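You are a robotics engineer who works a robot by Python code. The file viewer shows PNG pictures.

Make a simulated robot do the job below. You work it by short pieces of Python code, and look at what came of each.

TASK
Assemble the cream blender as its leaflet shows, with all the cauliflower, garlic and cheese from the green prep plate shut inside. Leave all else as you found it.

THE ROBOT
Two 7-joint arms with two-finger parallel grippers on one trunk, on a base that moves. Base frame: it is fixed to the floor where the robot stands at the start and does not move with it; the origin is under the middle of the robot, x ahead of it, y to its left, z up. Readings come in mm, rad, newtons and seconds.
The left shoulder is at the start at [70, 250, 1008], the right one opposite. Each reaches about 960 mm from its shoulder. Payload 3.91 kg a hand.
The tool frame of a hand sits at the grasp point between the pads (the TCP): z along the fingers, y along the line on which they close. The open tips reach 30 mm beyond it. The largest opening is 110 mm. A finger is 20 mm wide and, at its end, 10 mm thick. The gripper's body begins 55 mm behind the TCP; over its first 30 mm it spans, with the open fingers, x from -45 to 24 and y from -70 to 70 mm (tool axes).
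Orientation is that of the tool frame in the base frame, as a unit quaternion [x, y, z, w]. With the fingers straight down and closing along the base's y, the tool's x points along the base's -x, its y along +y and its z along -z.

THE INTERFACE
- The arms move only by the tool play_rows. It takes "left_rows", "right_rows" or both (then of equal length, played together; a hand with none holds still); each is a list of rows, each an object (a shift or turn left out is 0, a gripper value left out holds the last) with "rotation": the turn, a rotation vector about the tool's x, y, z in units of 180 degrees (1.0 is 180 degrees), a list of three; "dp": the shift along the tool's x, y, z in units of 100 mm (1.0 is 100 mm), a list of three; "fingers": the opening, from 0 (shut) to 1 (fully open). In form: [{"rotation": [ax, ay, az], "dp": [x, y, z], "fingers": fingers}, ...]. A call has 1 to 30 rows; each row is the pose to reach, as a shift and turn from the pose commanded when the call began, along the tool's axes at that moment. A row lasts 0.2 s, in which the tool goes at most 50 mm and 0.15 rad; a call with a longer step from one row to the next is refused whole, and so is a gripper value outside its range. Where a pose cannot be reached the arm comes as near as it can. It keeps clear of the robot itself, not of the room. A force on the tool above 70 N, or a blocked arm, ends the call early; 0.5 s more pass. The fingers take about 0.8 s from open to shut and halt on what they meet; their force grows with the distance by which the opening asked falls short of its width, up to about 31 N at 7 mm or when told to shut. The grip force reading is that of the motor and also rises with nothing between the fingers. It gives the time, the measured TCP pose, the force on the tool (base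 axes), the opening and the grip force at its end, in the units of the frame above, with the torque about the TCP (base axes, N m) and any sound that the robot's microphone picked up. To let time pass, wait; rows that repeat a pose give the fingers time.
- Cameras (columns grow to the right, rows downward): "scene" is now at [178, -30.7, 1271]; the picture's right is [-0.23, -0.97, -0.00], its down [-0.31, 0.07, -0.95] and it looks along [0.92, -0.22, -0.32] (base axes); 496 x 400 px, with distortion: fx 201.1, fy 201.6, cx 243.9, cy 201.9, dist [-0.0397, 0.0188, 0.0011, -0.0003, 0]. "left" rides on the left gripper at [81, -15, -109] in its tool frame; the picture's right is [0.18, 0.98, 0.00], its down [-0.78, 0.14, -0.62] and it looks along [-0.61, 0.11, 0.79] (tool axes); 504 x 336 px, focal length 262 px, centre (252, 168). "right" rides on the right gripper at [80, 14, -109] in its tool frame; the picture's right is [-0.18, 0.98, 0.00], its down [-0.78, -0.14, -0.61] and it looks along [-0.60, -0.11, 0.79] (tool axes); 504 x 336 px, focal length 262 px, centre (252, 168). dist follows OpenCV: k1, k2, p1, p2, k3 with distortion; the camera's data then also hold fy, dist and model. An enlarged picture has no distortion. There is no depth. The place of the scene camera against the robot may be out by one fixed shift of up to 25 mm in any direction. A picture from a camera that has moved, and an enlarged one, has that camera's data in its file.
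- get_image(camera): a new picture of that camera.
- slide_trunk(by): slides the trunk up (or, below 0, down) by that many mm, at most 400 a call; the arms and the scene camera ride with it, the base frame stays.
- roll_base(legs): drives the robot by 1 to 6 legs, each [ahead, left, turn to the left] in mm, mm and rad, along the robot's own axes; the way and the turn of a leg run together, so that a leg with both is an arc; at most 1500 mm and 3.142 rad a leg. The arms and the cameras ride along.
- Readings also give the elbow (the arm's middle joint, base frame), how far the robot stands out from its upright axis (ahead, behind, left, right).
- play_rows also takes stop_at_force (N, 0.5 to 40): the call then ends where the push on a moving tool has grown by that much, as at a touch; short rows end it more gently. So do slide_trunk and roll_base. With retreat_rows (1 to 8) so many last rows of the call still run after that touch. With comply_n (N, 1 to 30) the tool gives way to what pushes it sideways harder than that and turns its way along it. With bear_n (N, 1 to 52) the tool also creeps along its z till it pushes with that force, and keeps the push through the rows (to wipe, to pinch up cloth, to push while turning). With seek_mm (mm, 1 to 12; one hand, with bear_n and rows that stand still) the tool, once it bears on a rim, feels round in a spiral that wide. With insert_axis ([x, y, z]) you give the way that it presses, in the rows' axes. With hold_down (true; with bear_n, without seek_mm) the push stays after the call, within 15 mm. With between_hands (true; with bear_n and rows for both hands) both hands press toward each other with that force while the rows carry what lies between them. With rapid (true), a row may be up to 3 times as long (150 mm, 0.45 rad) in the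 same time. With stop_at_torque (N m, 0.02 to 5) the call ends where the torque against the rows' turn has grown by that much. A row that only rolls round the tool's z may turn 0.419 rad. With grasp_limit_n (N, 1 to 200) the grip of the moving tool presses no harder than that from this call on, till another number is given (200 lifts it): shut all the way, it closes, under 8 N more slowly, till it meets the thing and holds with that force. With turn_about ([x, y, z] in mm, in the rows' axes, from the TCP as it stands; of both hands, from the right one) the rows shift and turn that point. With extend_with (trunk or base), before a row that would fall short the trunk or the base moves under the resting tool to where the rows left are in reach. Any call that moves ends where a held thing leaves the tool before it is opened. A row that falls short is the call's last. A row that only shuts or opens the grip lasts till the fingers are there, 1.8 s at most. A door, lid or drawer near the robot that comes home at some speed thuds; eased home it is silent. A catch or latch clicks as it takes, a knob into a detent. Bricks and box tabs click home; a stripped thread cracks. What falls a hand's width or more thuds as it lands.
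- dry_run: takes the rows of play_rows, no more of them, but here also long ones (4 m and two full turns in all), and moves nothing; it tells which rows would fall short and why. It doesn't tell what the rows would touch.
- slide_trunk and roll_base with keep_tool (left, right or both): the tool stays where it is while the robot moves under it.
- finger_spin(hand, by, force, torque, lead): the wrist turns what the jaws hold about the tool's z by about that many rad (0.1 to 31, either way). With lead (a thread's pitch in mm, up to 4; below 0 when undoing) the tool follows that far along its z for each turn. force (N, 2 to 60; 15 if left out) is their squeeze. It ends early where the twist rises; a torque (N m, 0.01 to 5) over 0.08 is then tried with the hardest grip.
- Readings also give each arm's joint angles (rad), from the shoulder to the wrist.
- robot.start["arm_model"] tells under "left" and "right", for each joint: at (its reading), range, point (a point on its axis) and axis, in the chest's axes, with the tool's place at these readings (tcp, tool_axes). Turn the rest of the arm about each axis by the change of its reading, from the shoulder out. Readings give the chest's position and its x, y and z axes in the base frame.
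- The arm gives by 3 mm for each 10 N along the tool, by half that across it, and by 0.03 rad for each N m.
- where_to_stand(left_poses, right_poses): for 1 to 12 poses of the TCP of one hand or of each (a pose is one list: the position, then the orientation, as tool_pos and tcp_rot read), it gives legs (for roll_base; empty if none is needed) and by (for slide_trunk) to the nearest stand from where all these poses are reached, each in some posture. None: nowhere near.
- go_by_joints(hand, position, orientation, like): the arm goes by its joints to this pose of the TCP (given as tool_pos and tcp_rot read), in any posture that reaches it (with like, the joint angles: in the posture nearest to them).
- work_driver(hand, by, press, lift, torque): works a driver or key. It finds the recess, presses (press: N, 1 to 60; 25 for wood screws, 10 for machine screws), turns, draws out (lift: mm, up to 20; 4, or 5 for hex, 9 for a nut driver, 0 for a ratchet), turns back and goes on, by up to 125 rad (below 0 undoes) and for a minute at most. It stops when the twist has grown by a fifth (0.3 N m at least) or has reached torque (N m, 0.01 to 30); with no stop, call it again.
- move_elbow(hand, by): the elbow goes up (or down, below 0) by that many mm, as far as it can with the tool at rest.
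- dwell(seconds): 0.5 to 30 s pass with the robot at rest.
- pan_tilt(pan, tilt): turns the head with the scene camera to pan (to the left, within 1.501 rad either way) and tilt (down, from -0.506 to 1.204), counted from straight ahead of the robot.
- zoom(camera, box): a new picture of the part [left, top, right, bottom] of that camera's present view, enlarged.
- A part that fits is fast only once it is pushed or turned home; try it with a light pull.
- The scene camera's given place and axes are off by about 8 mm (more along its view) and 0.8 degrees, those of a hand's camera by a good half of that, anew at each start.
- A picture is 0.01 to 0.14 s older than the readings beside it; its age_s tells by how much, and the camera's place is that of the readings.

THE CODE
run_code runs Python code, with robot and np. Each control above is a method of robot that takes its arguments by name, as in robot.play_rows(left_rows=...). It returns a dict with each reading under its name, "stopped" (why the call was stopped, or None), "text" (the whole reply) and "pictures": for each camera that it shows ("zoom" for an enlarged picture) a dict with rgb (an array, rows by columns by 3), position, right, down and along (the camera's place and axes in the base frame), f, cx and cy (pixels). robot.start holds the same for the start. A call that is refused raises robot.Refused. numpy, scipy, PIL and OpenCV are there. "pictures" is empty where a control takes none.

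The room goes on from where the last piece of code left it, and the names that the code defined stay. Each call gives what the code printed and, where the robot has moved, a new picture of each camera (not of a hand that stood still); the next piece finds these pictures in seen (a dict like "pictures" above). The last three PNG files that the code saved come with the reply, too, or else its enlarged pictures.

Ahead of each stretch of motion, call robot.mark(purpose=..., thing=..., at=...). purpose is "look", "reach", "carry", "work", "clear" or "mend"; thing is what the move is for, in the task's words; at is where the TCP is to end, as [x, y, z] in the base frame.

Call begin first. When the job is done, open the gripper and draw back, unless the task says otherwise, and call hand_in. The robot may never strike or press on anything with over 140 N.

Request:
begin()

```text
The code runs in /workdir/runs/start0.
t: 0.0
left_tool_pos: [499.7, 37.0, 1001.9]
left_tcp_rot: [0.0, 1.0, 0.001, -0.001]
left_wrist_force: [0.8, 0.4, -0.1]
left_torque: [-0.01, 0.04, 0.0]
left_finger_gap: 110.0
left_grip_force: 0.1
left_joint angles: [1.614, 0.349, -1.121, 1.801, 1.726, -2.011, 1.497]
left_elbow: [452.7, 370.5, 1034.5]
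right_tool_pos: [437.1, -369.1, 995.0]
right_tcp_rot: [0.0, 1.0, 0.0, 0.0]
right_wrist_force: [0.2, -0.6, 0.5]
right_torque: [0.02, 0.02, -0.01]
right_finger_gap: 110.1
right_grip_force: 0.1
right_joint angles: [1.611, 1.234, -1.084, 2.093, -1.281, 2.011, -2.215]
right_elbow: [217.2, -624.7, 1025.9]
trunk travel left (down, up): [-443.0, 497.0]
robot x, y, heading: [0.8, 1.0, 0.002]
stands out: [544.0, 290.0, 444.0, 703.0]
chest position: [3.7, -1.1, 1008.2]
chest axes: [[1.0, 0.0, -0.0036], [0.0, 1.0, 0.0013], [0.0036, -0.0013, 1.0]]
head pan, tilt: [-0.23, 0.325]
at 0 s; pictures: scene, right, left
```

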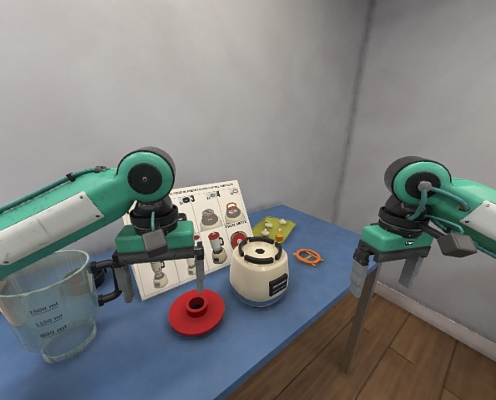

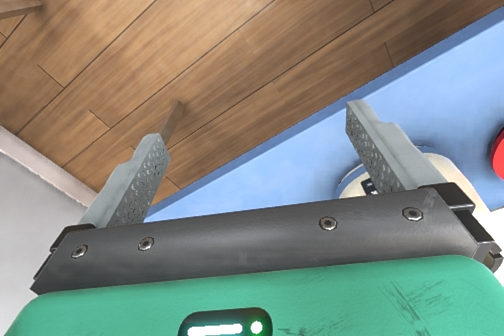

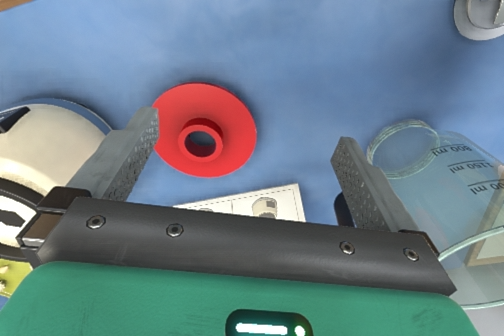

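```python
from PIL import Image
print(robot.start.keys())
for k,p in robot.start['pictures'].items():
    print(k,{a:b for a,b in p.items() if a!='rgb'})
print(robot.start['arm_model'])
r=robot.zoom(camera='scene',box=[120,170,270,310])
r2=robot.zoom(camera='scene',box=[220,200,340,310])
r3=robot.zoom(camera='scene',box=[0,230,160,390])
print(r['text'])
print(r['pictures']['zoom']['rgb'].shape)
```

```text
dict_keys(['stopped', 'text', 't', 'left_tool_pos', 'left_tcp_rot', 'left_wrist_force', 'left_torque', 'left_finger_gap', 'left_grip_force', 'left_joint angles', 'left_elbow', 'right_tool_pos', 'right_tcp_rot', 'right_wrist_force', 'right_torque', 'right_finger_gap', 'right_grip_force', 'right_joint angles', 'right_elbow', 'trunk travel left (down, up)', 'robot x, y, heading', 'stands out', 'chest position', 'chest axes', 'head pan, tilt', 'pictures', 'arm_model'])
scene {'position': array([ 178. ,  -30.7, 1271. ]), 'right': array([-2.291e-01, -9.734e-01, -4.000e-04]), 'down': array([-0.3134,  0.0742, -0.9467]), 'along': array([ 0.9216, -0.2168, -0.3221]), 'f': 201.1, 'cx': 243.9, 'cy': 201.9, 'fy': 201.6, 'dist': array([-0.0397,  0.0188,  0.0011, -0.0003,  0.    ]), 'model': 'radial', 'age_s': 0.098}
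right {'position': array([ 355.5, -352.8, 1105. ]), 'right': array([0.1796, 0.9838, 0.    ]), 'down': array([ 0.7755, -0.1416,  0.6153]), 'along': array([ 0.6052, -0.1105, -0.7884]), 'f': 261.6, 'cx': 252.0, 'cy': 168.0, 'age_s': 0.106}
left {'position': array([ 418.7,   24.1, 1109.3]), 'right': array([-0.1779,  0.9841,  0.0018]), 'down': array([0.7754, 0.139 , 0.616 ]), 'along': array([ 0.606 ,  0.111 , -0.7877]), 'f': 261.6, 'cx': 252.0, 'cy': 168.0, 'age_s': 0.103}
{'left': {'at': [1.61478, 0.34907, -1.12137, 1.80188, 1.72631, -2.01079, 1.49662], 'range': [[-1.15192, 2.96706], [-0.40143, 2.56563], [-2.56563, 2.56563], [0.03491, 2.51327], [-2.86234, 2.86234], [-2.00713, 2.00713], [-3.00197, 3.00197]], 'point': [[66.4, 175.7, 0.3], [66.4, 251.3, 0.3], [179.0, 292.3, 5.6], [447.6, 371.2, 26.9], [474.8, 267.2, 80.5], [491.0, 40.4, 188.1], [491.4, 40.3, 133.1]], 'axis': [[0.0, -1.0, 0.0013], [-0.0475, 0.0013, 0.9989], [-0.9386, -0.3421, -0.0442], [0.1912, -0.4094, -0.8921], [-0.0644, 0.9016, -0.4276], [-0.9972, -0.0741, -0.0061], [-0.0062, 0.0014, 1.0]], 'slides': [False, False, False, False, False, False, False], 'tcp': [492.2, 40.1, -1.9], 'tool_axes': [[-1.0, -0.0001, -0.0062], [-0.0001, 1.0, -0.0014], [0.0062, -0.0014, -1.0]]}, 'right': {'at': [1.61024, 1.2336, -1.0842, 2.09282, -1.28107, 2.01079, -2.2143], 'range': [[-1.15192, 2.96706], [-0.40143, 2.56563], [-2.56563, 2.56563], [0.03491, 2.51327], [-2.86234, 2.86234], [-2.00713, 2.00713], [-3.00197, 3.00197]], 'point': [[66.4, -173.1, 0.8], [66.4, -248.7, 0.9], [106.1, -362.0, 2.7], [214.9, -620.3, 17.1], [292.6, -548.0, 73.1], [428.6, -365.7, 180.8], [428.9, -365.8, 125.8]], 'axis': [[0.0, -1.0, 0.0013], [0.043, -0.0013, -0.9991], [0.3305, -0.9437, 0.0154], [-0.479, -0.1536, 0.8643], [0.5402, 0.7245, 0.4281], [-0.8,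 0.6, -0.0061], [0.0064, -0.0017, -1.0]], 'slides': [False, False, False, False, False, False, False], 'tcp': [429.8, -366.0, -9.2], 'tool_axes': [[-1.0, 0.0, -0.0064], [0.0, 1.0, -0.0017], [0.0064, -0.0017, -1.0]]}}
2.78 times; it has an f, cx and cy of its own
(394, 496, 3)
at 0 s; pictures: 002_zoom.png, 003_zoom.png, 004_zoom.png
```

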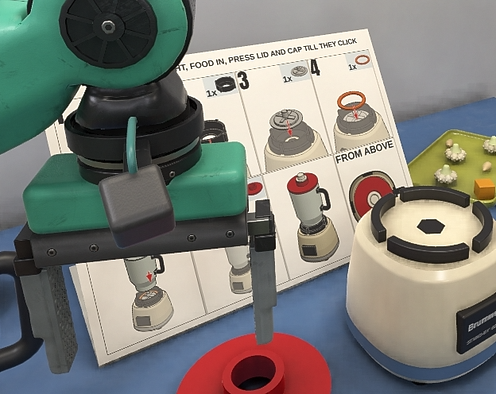

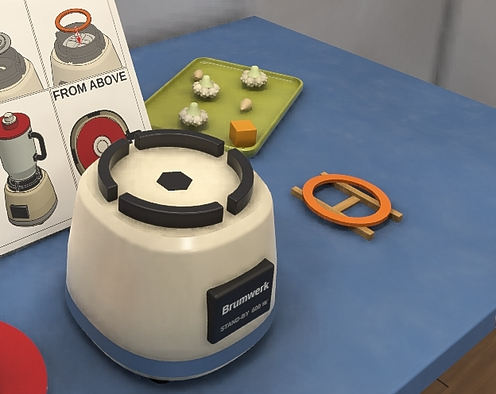

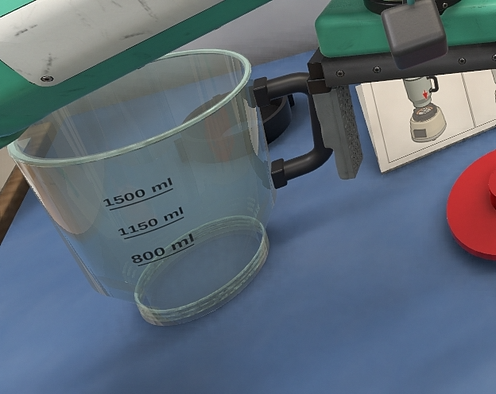

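```python
import cv2, pickle
from scipy.spatial.transform import Rotation as Rot
PICS={}
def keep(name,p):
    PICS[name]=p
    return p
def Z(cam,box,name=None):
    r=robot.zoom(camera=cam,box=list(box))
    p=r['pictures']['zoom']
    if name: PICS[name]=p
    return p
def G(cam,name=None):
    p=robot.get_image(camera=cam)['pictures'][cam]
    if name: PICS[name]=p
    return p
for k,p in robot.start['pictures'].items(): PICS['s0_'+k]=p
PICS['z0_leaf']=r['pictures']['zoom'];PICS['z0_base']=r2['pictures']['zoom'];PICS['z0_jar']=r3['pictures']['zoom']
print({a:b for a,b in r3['pictures']['zoom'].items() if a!='rgb'})
robot.mark(purpose='look',thing='blender parts on the table',at=[500,37,1002])
r=robot.pan_tilt(pan=0.45,tilt=0.6)
print(r['text'])
```

```text
{'position': array([ 178. ,  -30.7, 1271. ]), 'right': array([-2.291e-01, -9.734e-01, -4.000e-04]), 'down': array([-0.3134,  0.0742, -0.9467]), 'along': array([ 0.9216, -0.2168, -0.3221]), 'f': 486.7, 'cx': 631.7, 'cy': -68.1, 'age_s': 0.098}
t: 1.4
left_tool_pos: [500.0, 37.1, 1002.1]
left_tcp_rot: [0.0, 1.0, 0.001, -0.001]
left_wrist_force: [-0.9, 0.1, 0.3]
left_torque: [0.03, -0.02, 0.01]
left_finger_gap: 110.0
left_grip_force: 0.0
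left_joint angles: [1.614, 0.349, -1.122, 1.799, 1.726, -2.012, 1.496]
left_elbow: [452.7, 370.5, 1034.5]
right_tool_pos: [437.4, -369.0, 994.8]
right_tcp_rot: [0.0, 1.0, 0.001, -0.001]
right_wrist_force: [-0.4, -0.1, 0.5]
right_torque: [-0.01, 0.03, 0.03]
right_finger_gap: 110.1
right_grip_force: 0.1
right_joint angles: [1.609, 1.232, -1.084, 2.091, -1.281, 2.011, -2.215]
right_elbow: [217.2, -624.7, 1025.9]
trunk travel left (down, up): [-443.0, 497.0]
robot x, y, heading: [0.8, 1.0, 0.002]
stands out: [545.0, 290.0, 444.0, 703.0]
chest position: [3.7, -1.1, 1008.2]
chest axes: [[1.0, 0.0, -0.0036], [0.0, 1.0, 0.0012], [0.0036, -0.0012, 1.0]]
head pan, tilt: [0.449, 0.599]
at 1 s; pictures: scene
```

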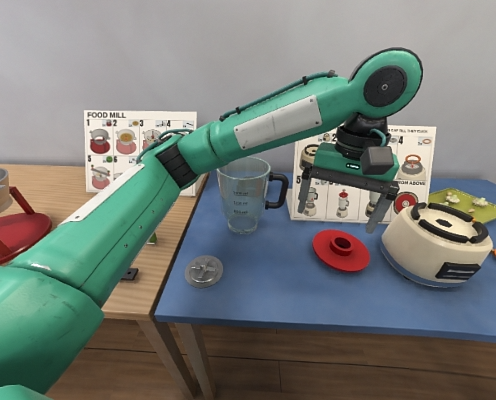

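```python
PICS['s1']=seen['scene']
def ray(p,u,v):
    if isinstance(p,str): p=PICS[p]
    fx=p['f']; fy=p.get('fy',fx)
    if 'dist' in p and p['dist'] is not None:
        K=np.array([[fx,0,p['cx']],[0,fy,p['cy']],[0,0,1.]])
        xy=cv2.undistortPoints(np.array([[[u,v]]],float),K,np.array(p['dist'],float))[0,0]
    else: xy=[(u-p['cx'])/fx,(v-p['cy'])/fy]
    d=xy[0]*np.array(p['right'])+xy[1]*np.array(p['down'])+np.array(p['along'])
    return np.array(p['position'],float),d/np.linalg.norm(d)
def onz(p,u,v,z):
    o,d=ray(p,u,v); return o+d*(z-o[2])/d[2]
def tri(*obs):
    A=np.zeros((3,3));b=np.zeros(3);R=[]
    for p,u,v in obs:
        o,d=ray(p,u,v);M=np.eye(3)-np.outer(d,d);A+=M;b+=M@o;R.append((o,M))
    x=np.linalg.solve(A,b)
    return x,[round(float(np.linalg.norm(M@(x-o))),1) for o,M in R]
def proj(p,X):
    if isinstance(p,str): p=PICS[p]
    X=np.atleast_2d(np.array(X,float))-np.array(p['position'])
    c=np.stack([X@np.array(p['right']),X@np.array(p['down']),X@np.array(p['along'])],1)
    x=c[:,0]/c[:,2];y=c[:,1]/c[:,2]
    if 'dist' in p and p['dist'] is not None:
        k1,k2,p1,p2,k3=p['dist'];r2=x*x+y*y;f=1+k1*r2+k2*r2**2+k3*r2**3
        x,y=x*f+2*p1*x*y+p2*(r2+2*x*x),y*f+p1*(r2+2*y*y)+2*p2*x*y
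    return np.stack([p['cx']+p['f']*x,p['cy']+p.get('fy',p['f'])*y],1)
np.set_printoptions(precision=1,suppress=True,linewidth=150)
print('lid top',tri(('s0_scene',196,303),('s0_left',200,141)))
print('lid top',tri(('s1',342,243),('s0_left',200,141)))
Z('scene',[170,140,300,300],'z1_jar');Z('scene',[285,120,445,230],'z1_leaf');Z('scene',[370,175,496,300],'z1_base')
```

```text
lid top (array([563.4,  -3.1, 892. ]), [2.2, 2.2])
lid top (array([563.4,  -7.8, 888.7]), [6.3, 6.3])
at 1 s; pictures: 007_zoom.png, 008_zoom.png, 009_zoom.png
```

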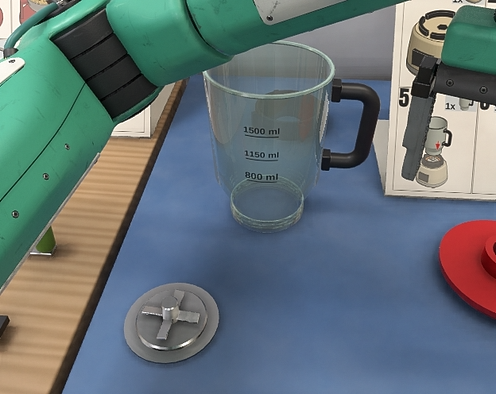

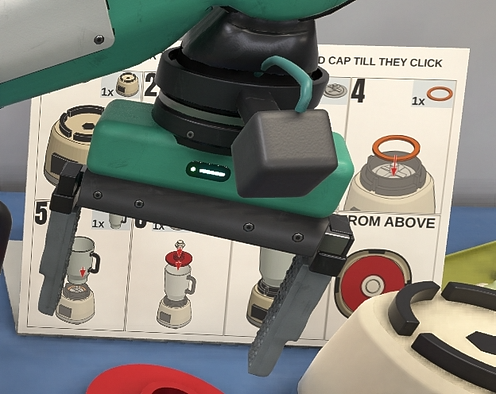

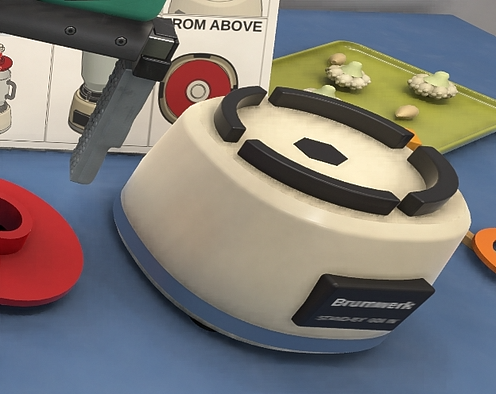

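```python
Z('left',[340,90,504,230],'zl_jar');Z('left',[130,60,290,200],'zl_lid');Z('left',[404,0,504,70],'zl_blade')
for z in (830,850):
    print(z)
    for nm,(pp,u,v) in dict(fl=('s1',155,315),fr=('s1',495,330),fr0=('s0_scene',380,264),f0=('s0_scene',215,398),br=('s0_scene',281,205),blade=('s1',204,271),jar=('s1',243,224),lid=('s1',341,251),ring=('s0_scene',308,257),plate=('s0_scene',273,229),leafL=('s1',291,219),leafL0=('s0_scene',142,300),rh1=('s0_right',503,25),rh2=('s0_right',160,207)).items():
        print(nm,onz(pp,u,v,z))
```

```text
830
fl [261.5 295.6 830. ]
fr [ 518.4 -295.2  830. ]
fr0 [ 653.1 -646.6  830. ]
f0 [403.8 -31.1 830. ]
br [1323.3 -548.7  830. ]
blade [390.2 267.7 830. ]
jar [584.6 258.3 830. ]
lid [598.3 -24.5 830. ]
ring [ 755.  -415.9  830. ]
plate [1008.1 -372.   830. ]
leafL [672.2 130.8 830. ]
leafL0 [672.9 148.2 830. ]
rh1 [ 442.  -130.1  830. ]
rh2 [ 615.1 -541.3  830. ]
850
fl [256.6 283.5 850. ]
fr [ 500.8 -278.3  850. ]
fr0 [ 631.6 -618.7  850. ]
f0 [393.6 -31.1 850. ]
br [1271.3 -525.2  850. ]
blade [378.9 256.9 850. ]
jar [563.7 248.1 850. ]
lid [576.8 -20.9 850. ]
ring [ 728.9 -398.4  850. ]
plate [ 970.5 -356.5  850. ]
leafL [647.  126.8 850. ]
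leafL0 [650.4 140.  850. ]
rh1 [ 435.7 -146.3  850. ]
rh2 [ 596.2 -527.6  850. ]
at 1 s; pictures: 010_zoom.png, 011_zoom.png, 012_zoom.png
```

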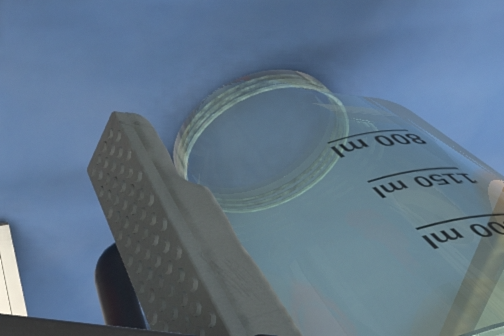

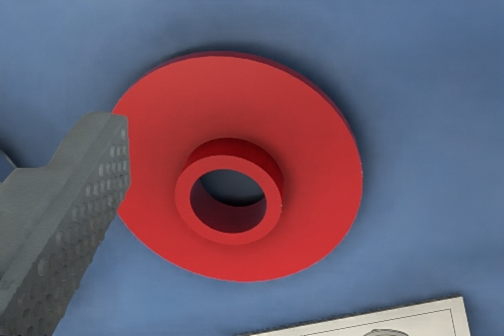

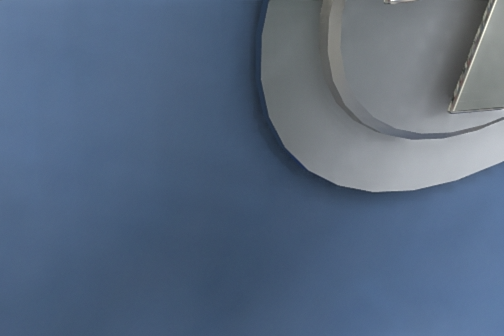

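```python
print(tri(('z0_leaf',99,367),('zl_lid',463,297)) if False else '')
print(tri(('s0_scene',142,300),('zl_lid',463,297)))
print(tri(('z0_jar',381,173),('zl_lid',463,297)))
print(tri(('z1_jar',384,195),('zl_lid',463,297)))
TH=0.394
U=np.array([np.cos(TH),np.sin(TH),0]);V=np.array([-np.sin(TH),np.cos(TH),0]);W=np.array([0,0,1.])
def uv(X): X=np.array(X);return np.array([X@U,X@V,X[2]])
def xy(u,v,z): return u*U+v*V+z*W
for q in [(380,297),(495,368),(349,372)]: print(uv(onz('s0_scene',*q,0)))
for q in [(0,125),(95,193)]: print(uv(onz('s0_right',*q,0)))
print('base top',uv(onz('s0_scene',260,250,950)),uv(onz('s1',445,222,950)))
```

```text
(array([598.5, 115. , 894.4]), [6.5, 6.5])
(array([602.7, 117.2, 889.3]), [6.7, 6.7])
(array([624.7, 122.7, 863.7]), [2.8, 2.8])
[  544.1 -1770.5     0. ]
[  -47.7 -1728.5     0. ]
[  411.6 -1018.9     0. ]
[   48.8 -1794.6     0. ]
[  576.7 -1793.7     0. ]
base top [ 538.  -432.6  950. ] [ 529.4 -446.1  950. ]
at 1 s; pictures: none, as the robot has not moved
```

```python
LAST=r
def show(r,hands=('left','right')):
    global LAST
    LAST=r
    s='t %.1f stopped=%s'%(r['t'],r['stopped'])
    for h in hands:
        R=Rot.from_quat(r[h+'_tcp_rot']).as_matrix()
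        s+='\n %s uvz %s F(uvz) %s T %s gap %.1f grip %.1f q %s'%(h,uv(r[h+'_tool_pos']),uv(r[h+'_wrist_force']),np.round(r[h+'_torque'],2).tolist(),r[h+'_finger_gap'],r[h+'_grip_force'],np.round(r[h+'_joint angles'],2).tolist())
    print(s)
    return r
def leg_to(x,y,h,cur):
    x0,y0,h0=cur;d=np.array([x-x0,y-y0]);c,s=np.cos(h0),np.sin(h0);d=np.array([c*d[0]+s*d[1],-s*d[0]+c*d[1]]);t=h-h0
    if abs(t)<1e-4: return [d[0],d[1],0]
    M=np.array([[np.sin(t),-(1-np.cos(t))],[1-np.cos(t),np.sin(t)]])/t
    a=np.linalg.solve(M,d);return [float(a[0]),float(a[1]),float(t)]
tgt=xy(0,-370,0)
robot.mark(purpose='reach',thing='stand in front of the blender parts',at=xy(500,-333,1200).tolist())
show(robot.slide_trunk(by=200))
r=show(robot.roll_base(legs=[leg_to(tgt[0],tgt[1],TH,LAST['robot x, y, heading'])]))
print(r['text'])
```

```text
t 4.6 stopped=None
 left uvz [ 475.7 -157.2 1199.7] F(uvz) [-0.  -0.5 -0.3] T [0.03, -0.03, 0.0] gap 110.0 grip 0.0 q [1.62, 0.35, -1.12, 1.8, 1.73, -2.01, 1.5]
 right uvz [ 262.5 -507.2 1193.7] F(uvz) [-0.1  0.6 -0.3] T [0.01, -0.03, -0.01] gap 110.1 grip 0.1 q [1.62, 1.23, -1.1, 2.09, -1.28, 2.01, -2.22]
t 7.0 stopped=None
 left uvz [ 493.6 -335.4 1202.6] F(uvz) [-0.1  0.   0.4] T [-0.02, 0.02, 0.02] gap 110.0 grip 0.0 q [1.62, 0.35, -1.12, 1.8, 1.73, -2.01, 1.5]
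 right uvz [ 429.2 -741.1 1195.2] F(uvz) [ 0.1  0.8 -0.6] T [0.01, -0.01, -0.01] gap 110.1 grip 0.1 q [1.62, 1.23, -1.1, 2.09, -1.27, 2.01, -2.21]
t: 7.0
left_tool_pos: [584.5, -120.2, 1202.6]
left_tcp_rot: [-0.193, 0.981, 0.0, -0.001]
left_wrist_force: [-0.1, 0.0, 0.4]
left_torque: [-0.02, 0.02, 0.02]
left_finger_gap: 110.0
left_grip_force: 0.0
left_joint angles: [1.618, 0.351, -1.121, 1.805, 1.733, -2.011, 1.499]
left_elbow: [416.5, 172.3, 1232.7]
right_tool_pos: [680.8, -519.6, 1195.2]
right_tcp_rot: [-0.192, 0.981, 0.001, 0.001]
right_wrist_force: [-0.2, 0.8, -0.6]
right_torque: [0.01, -0.01, -0.01]
right_finger_gap: 110.1
right_grip_force: 0.1
right_joint angles: [1.625, 1.232, -1.096, 2.093, -1.274, 2.011, -2.211]
right_elbow: [574.0, -836.0, 1222.6]
trunk travel left (down, up): [-641.0, 299.0]
robot x, y, heading: [139.6, -343.7, 0.393]
stands out: [544.0, 290.0, 447.0, 701.0]
chest position: [142.1, -342.3, 1206.1]
chest axes: [[0.926, 0.3776, -0.0031], [-0.3776, 0.926, -0.0001], [0.0028, 0.0013, 1.0]]
head pan, tilt: [0.449, 0.599]
at 7 s; pictures: scene, right, left
```

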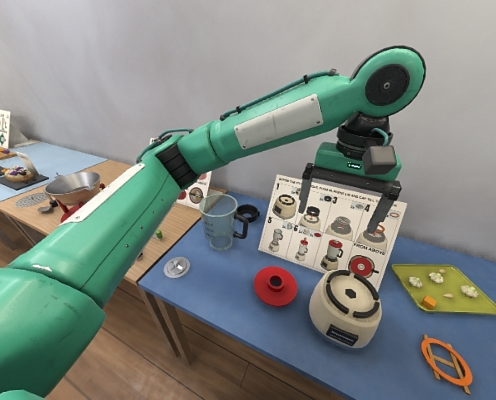

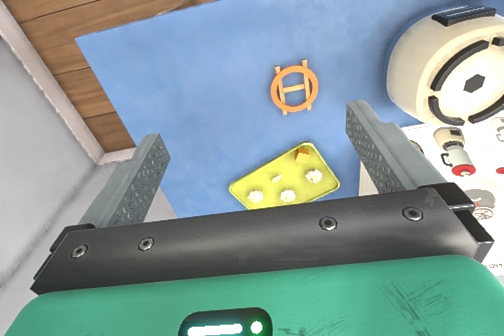

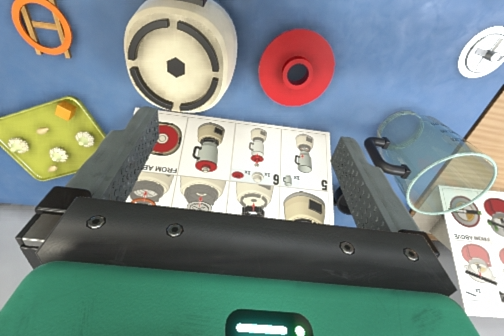

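```python
for k in seen: PICS['s2_'+k]=seen[k]
def save(p,name,rot=False,scale=1):
    if isinstance(p,str): p=PICS[p]
    im=Image.fromarray(p['rgb'] if isinstance(p,dict) else p)
    if rot: im=im.rotate(180)
    if scale!=1: im=im.resize((int(im.width*scale),int(im.height*scale)),Image.LANCZOS)
    im.save(name+'.png')
save(Z('left',[225,120,335,195]),'a',True,2)
save(Z('left',[135,110,245,185]),'b',True,2)
save(Z('scene',[255,170,410,295],'z2_leaf'),'c',False,2)
```

```text
at 7 s; pictures: a.png, b.png, c.png
```

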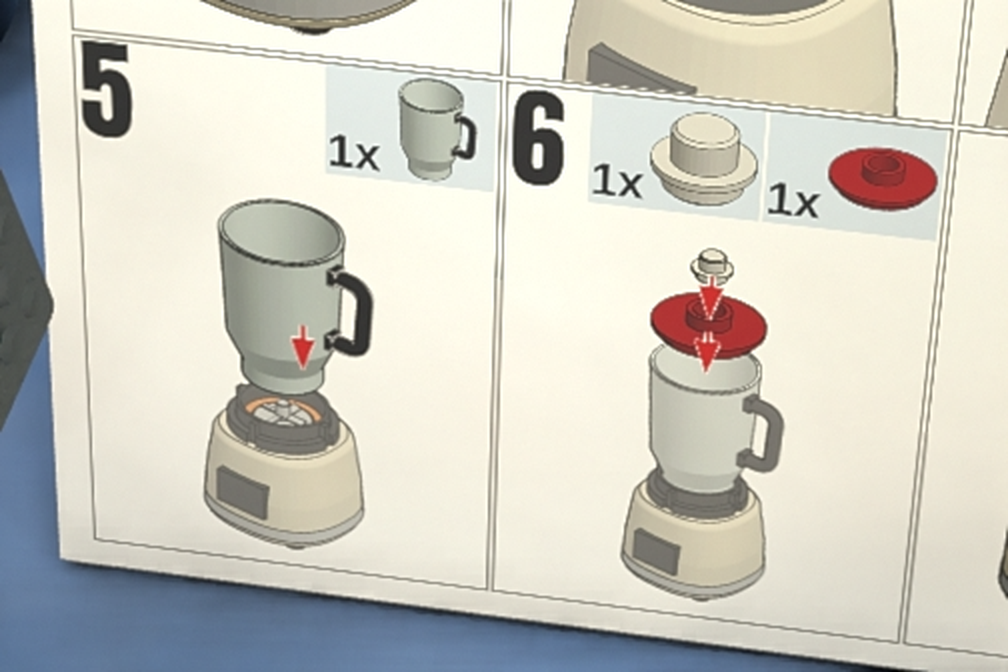

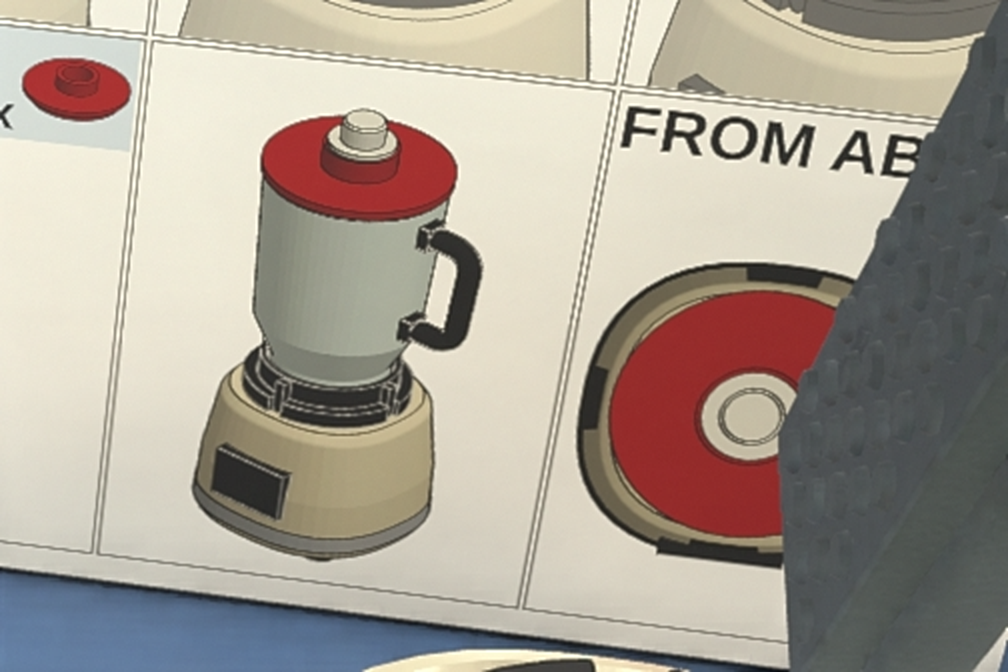

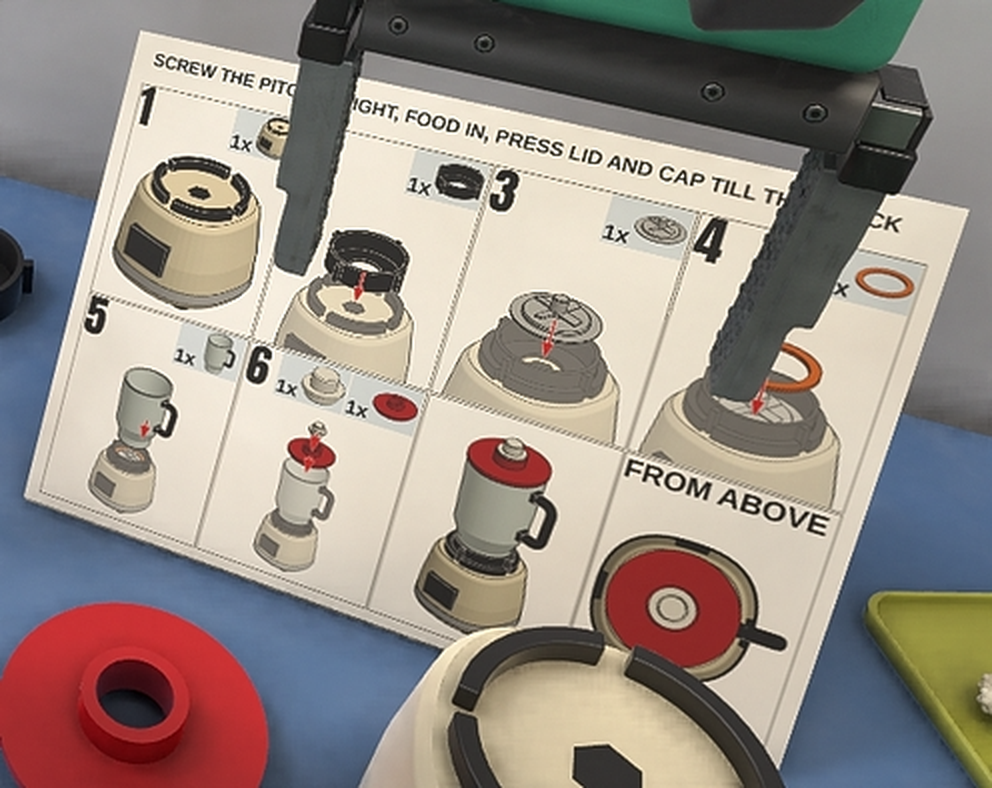

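```python
save(Z('scene',[190,185,280,260],'z2_jar'),'a',False,2)
save(Z('right',[220,130,350,215],'z2r_plate'),'b',True,2)
save(Z('left',[190,165,340,230]),'c',True,2)
```

```text
at 7 s; pictures: a.png, b.png, c.png
```

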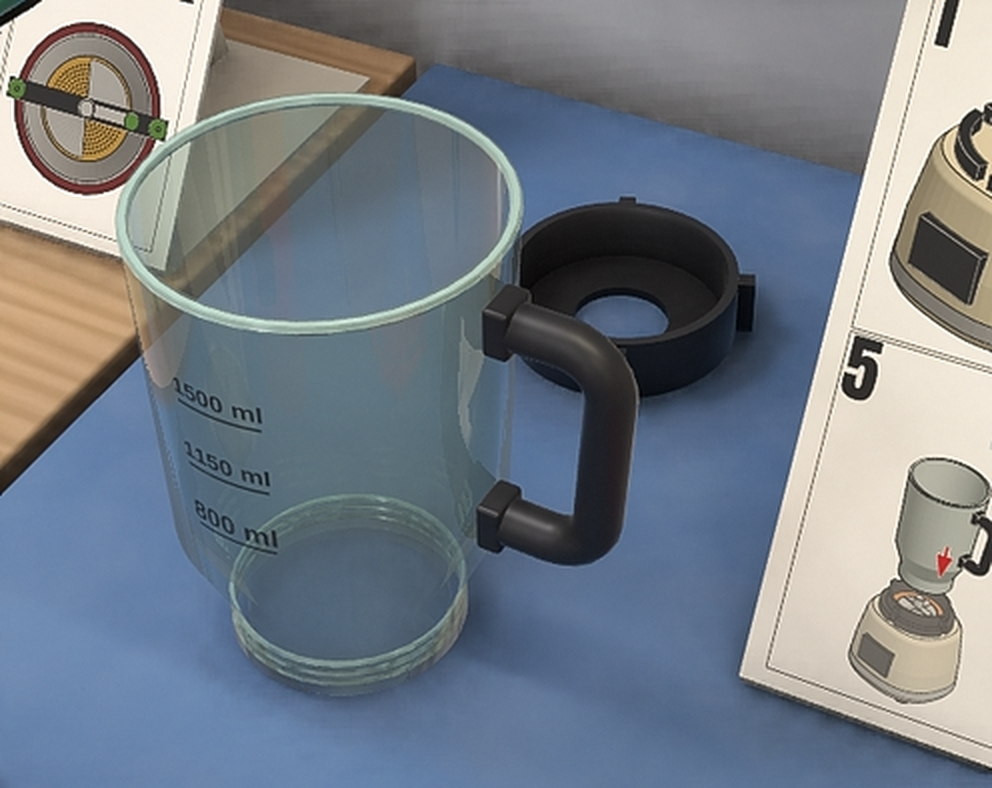

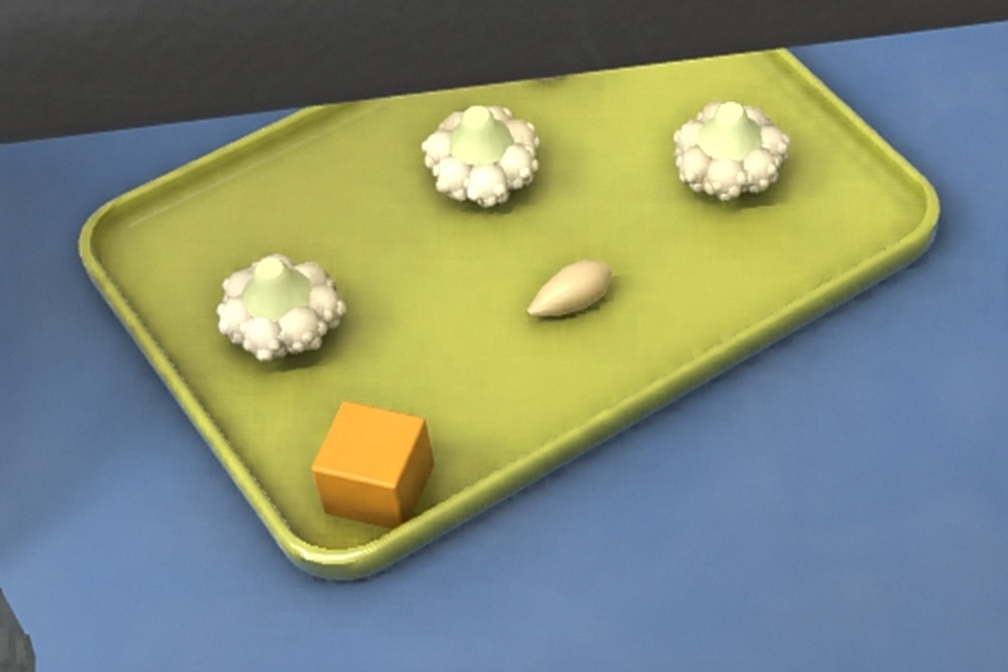

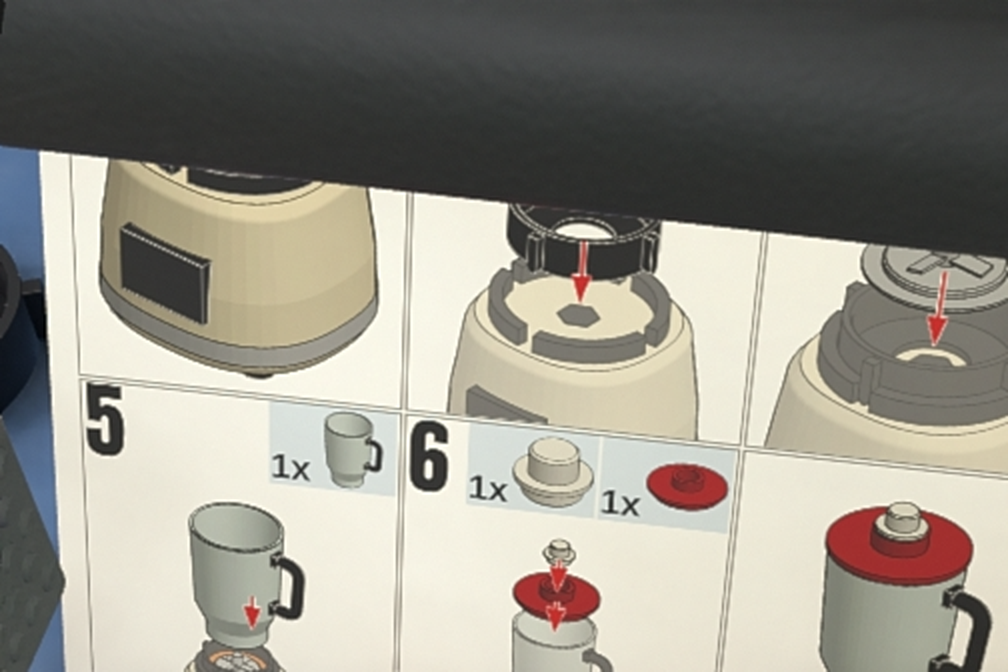

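```python
save(Z('left',[100,15,250,115],'z2l_base'),'a',False,2)
save(Z('right',[384,35,504,130],'z2r_base'),'b',False,2)
save(Z('scene',[312,262,392,326],'z2s_base'),'c',False,2)
for n in ('z2l_base','z2r_base','z2s_base'): print({a:b for a,b in PICS[n].items() if a!='rgb'},PICS[n]['rgb'].shape)
```

```text
{'position': array([ 515.5, -163.2, 1311.2]), 'right': array([-0.5,  0.8,  0. ]), 'down': array([0.7, 0.4, 0.6]), 'along': array([ 0.5,  0.3, -0.8]), 'f': 878.9, 'cx': 510.7, 'cy': 514.1, 'age_s': 0.084} (336, 504, 3)
{'position': array([ 599.4, -536.3, 1304.8]), 'right': array([-0.2,  1. , -0. ]), 'down': array([0.8, 0.2, 0.6]), 'along': array([ 0.6,  0.1, -0.8]), 'f': 925.2, 'cx': -387.3, 'cy': 470.4, 'age_s': 0.087} (336, 504, 3)
{'position': array([ 267.5, -236.6, 1435.5]), 'right': array([ 0.7, -0.7, -0. ]), 'down': array([-0.4, -0.4, -0.8]), 'along': array([ 0.6,  0.6, -0.6]), 'f': 1205.7, 'cx': -411.0, 'cy': -361.8, 'age_s': 0.08} (394, 496, 3)
at 7 s; pictures: a.png, b.png, c.png
```

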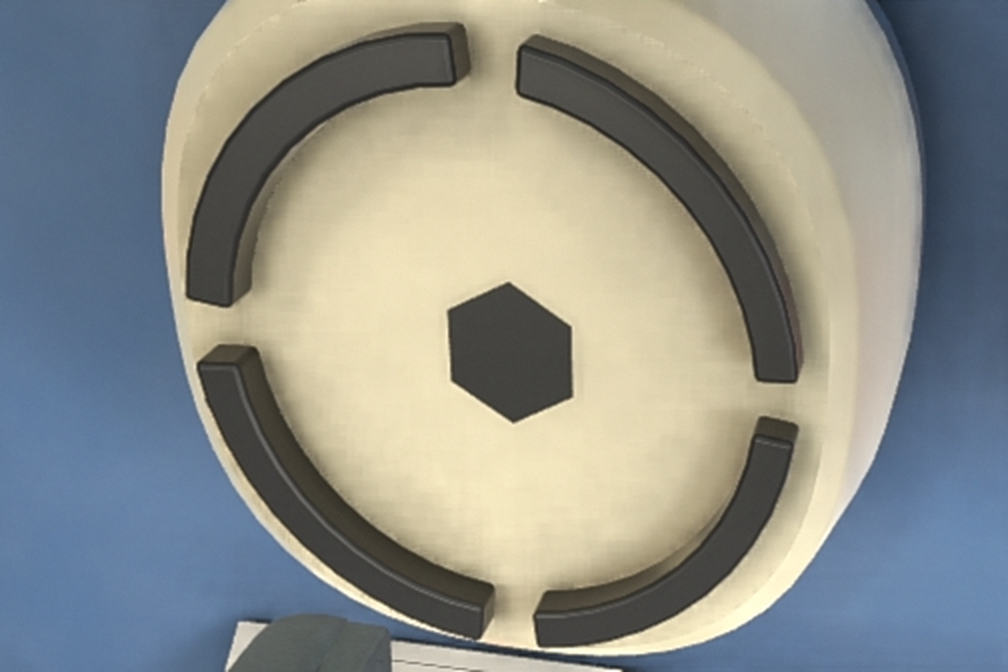

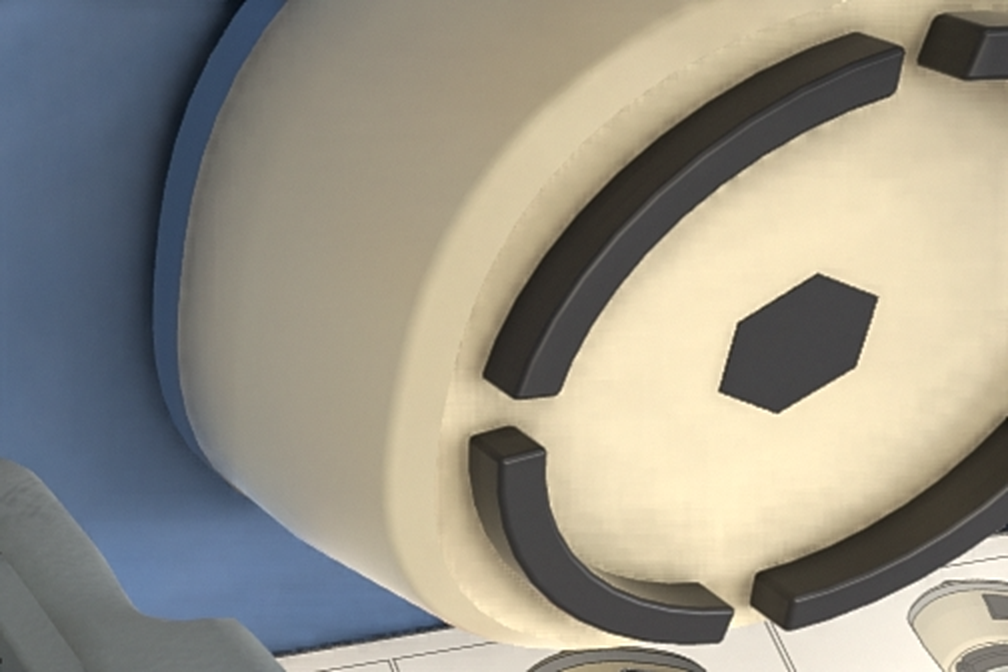

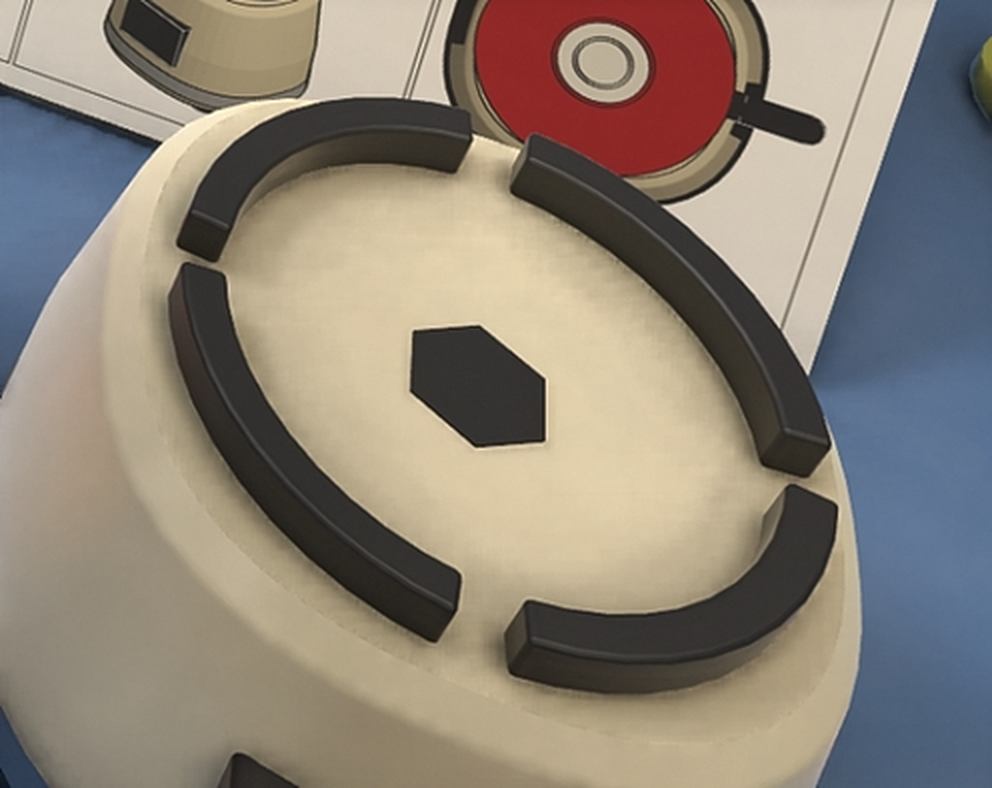

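```python
save(Z('left',[100,95,190,155],'z2l_f1'),'a',False,2)
save(Z('left',[305,125,395,185],'z2l_f2'),'b',False,2)
save(Z('left',[0,0,120,80],'z2l_ring'),'c',False,2)
```

```text
at 7 s; pictures: a.png, b.png, c.png
```

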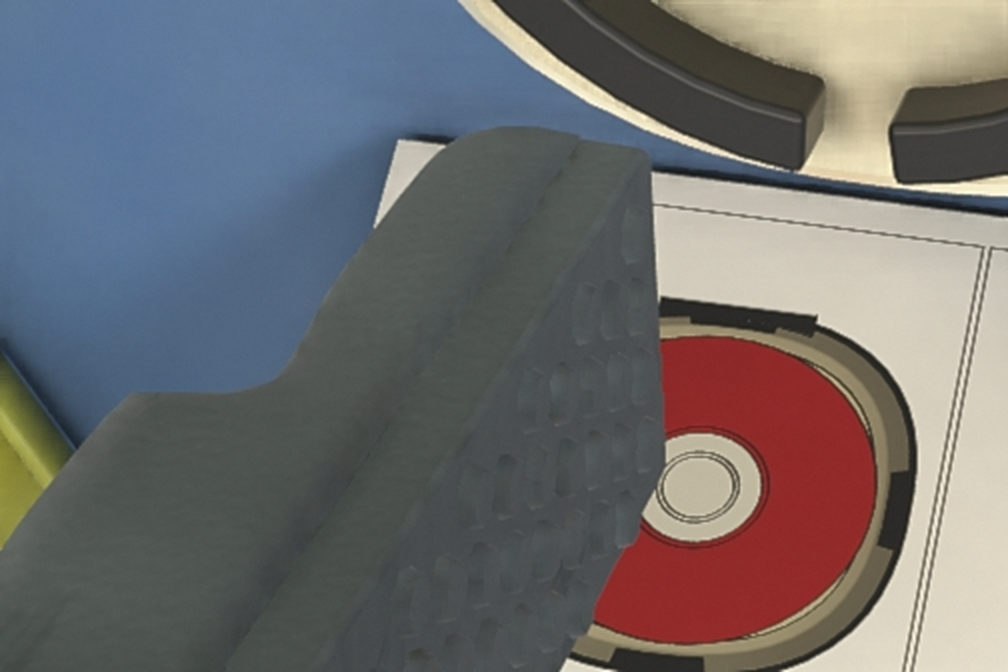

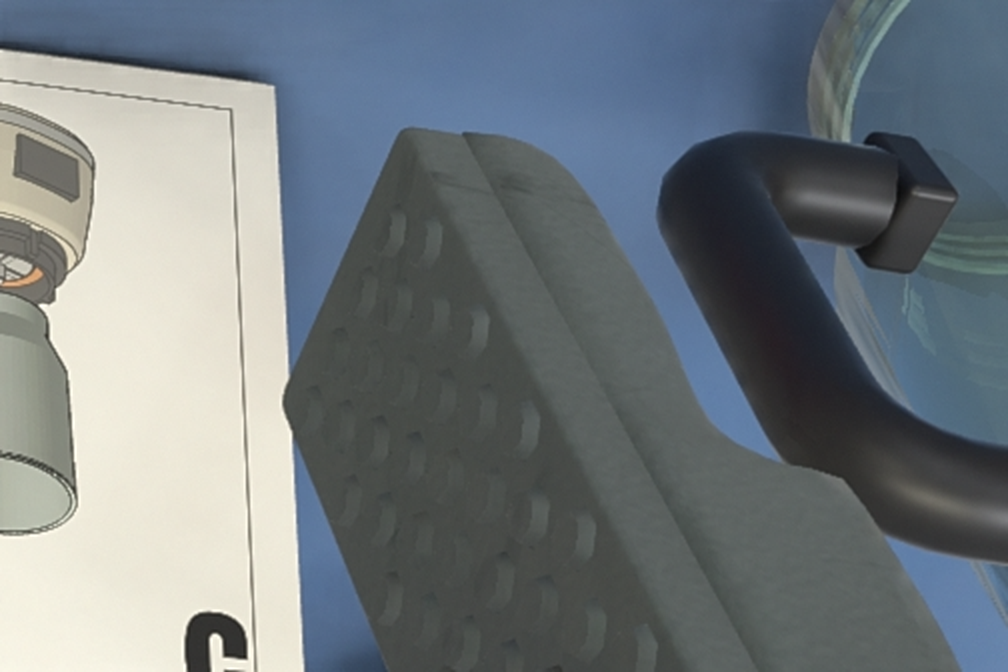

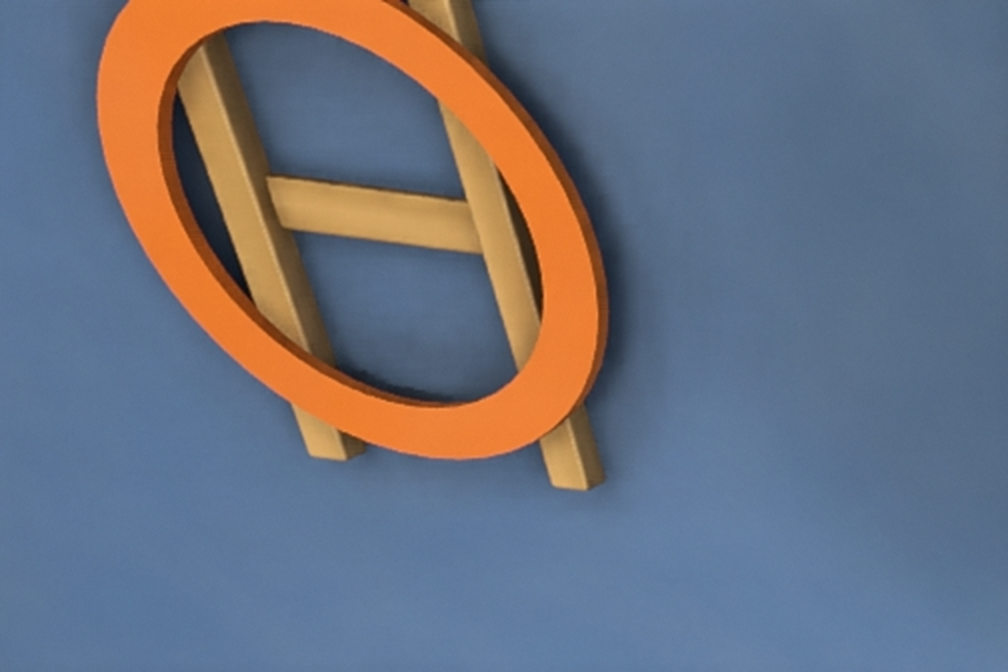

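```python
save(Z('right',[110,125,200,185],'z2r_f1'),'d',False,2)
save(Z('right',[315,90,405,150],'z2r_f2'),'e',False,2)
save(Z('right',[245,55,345,122],'z2r_ring'),'f',False,2)
```

```text
at 7 s; pictures: d.png, e.png, f.png
```

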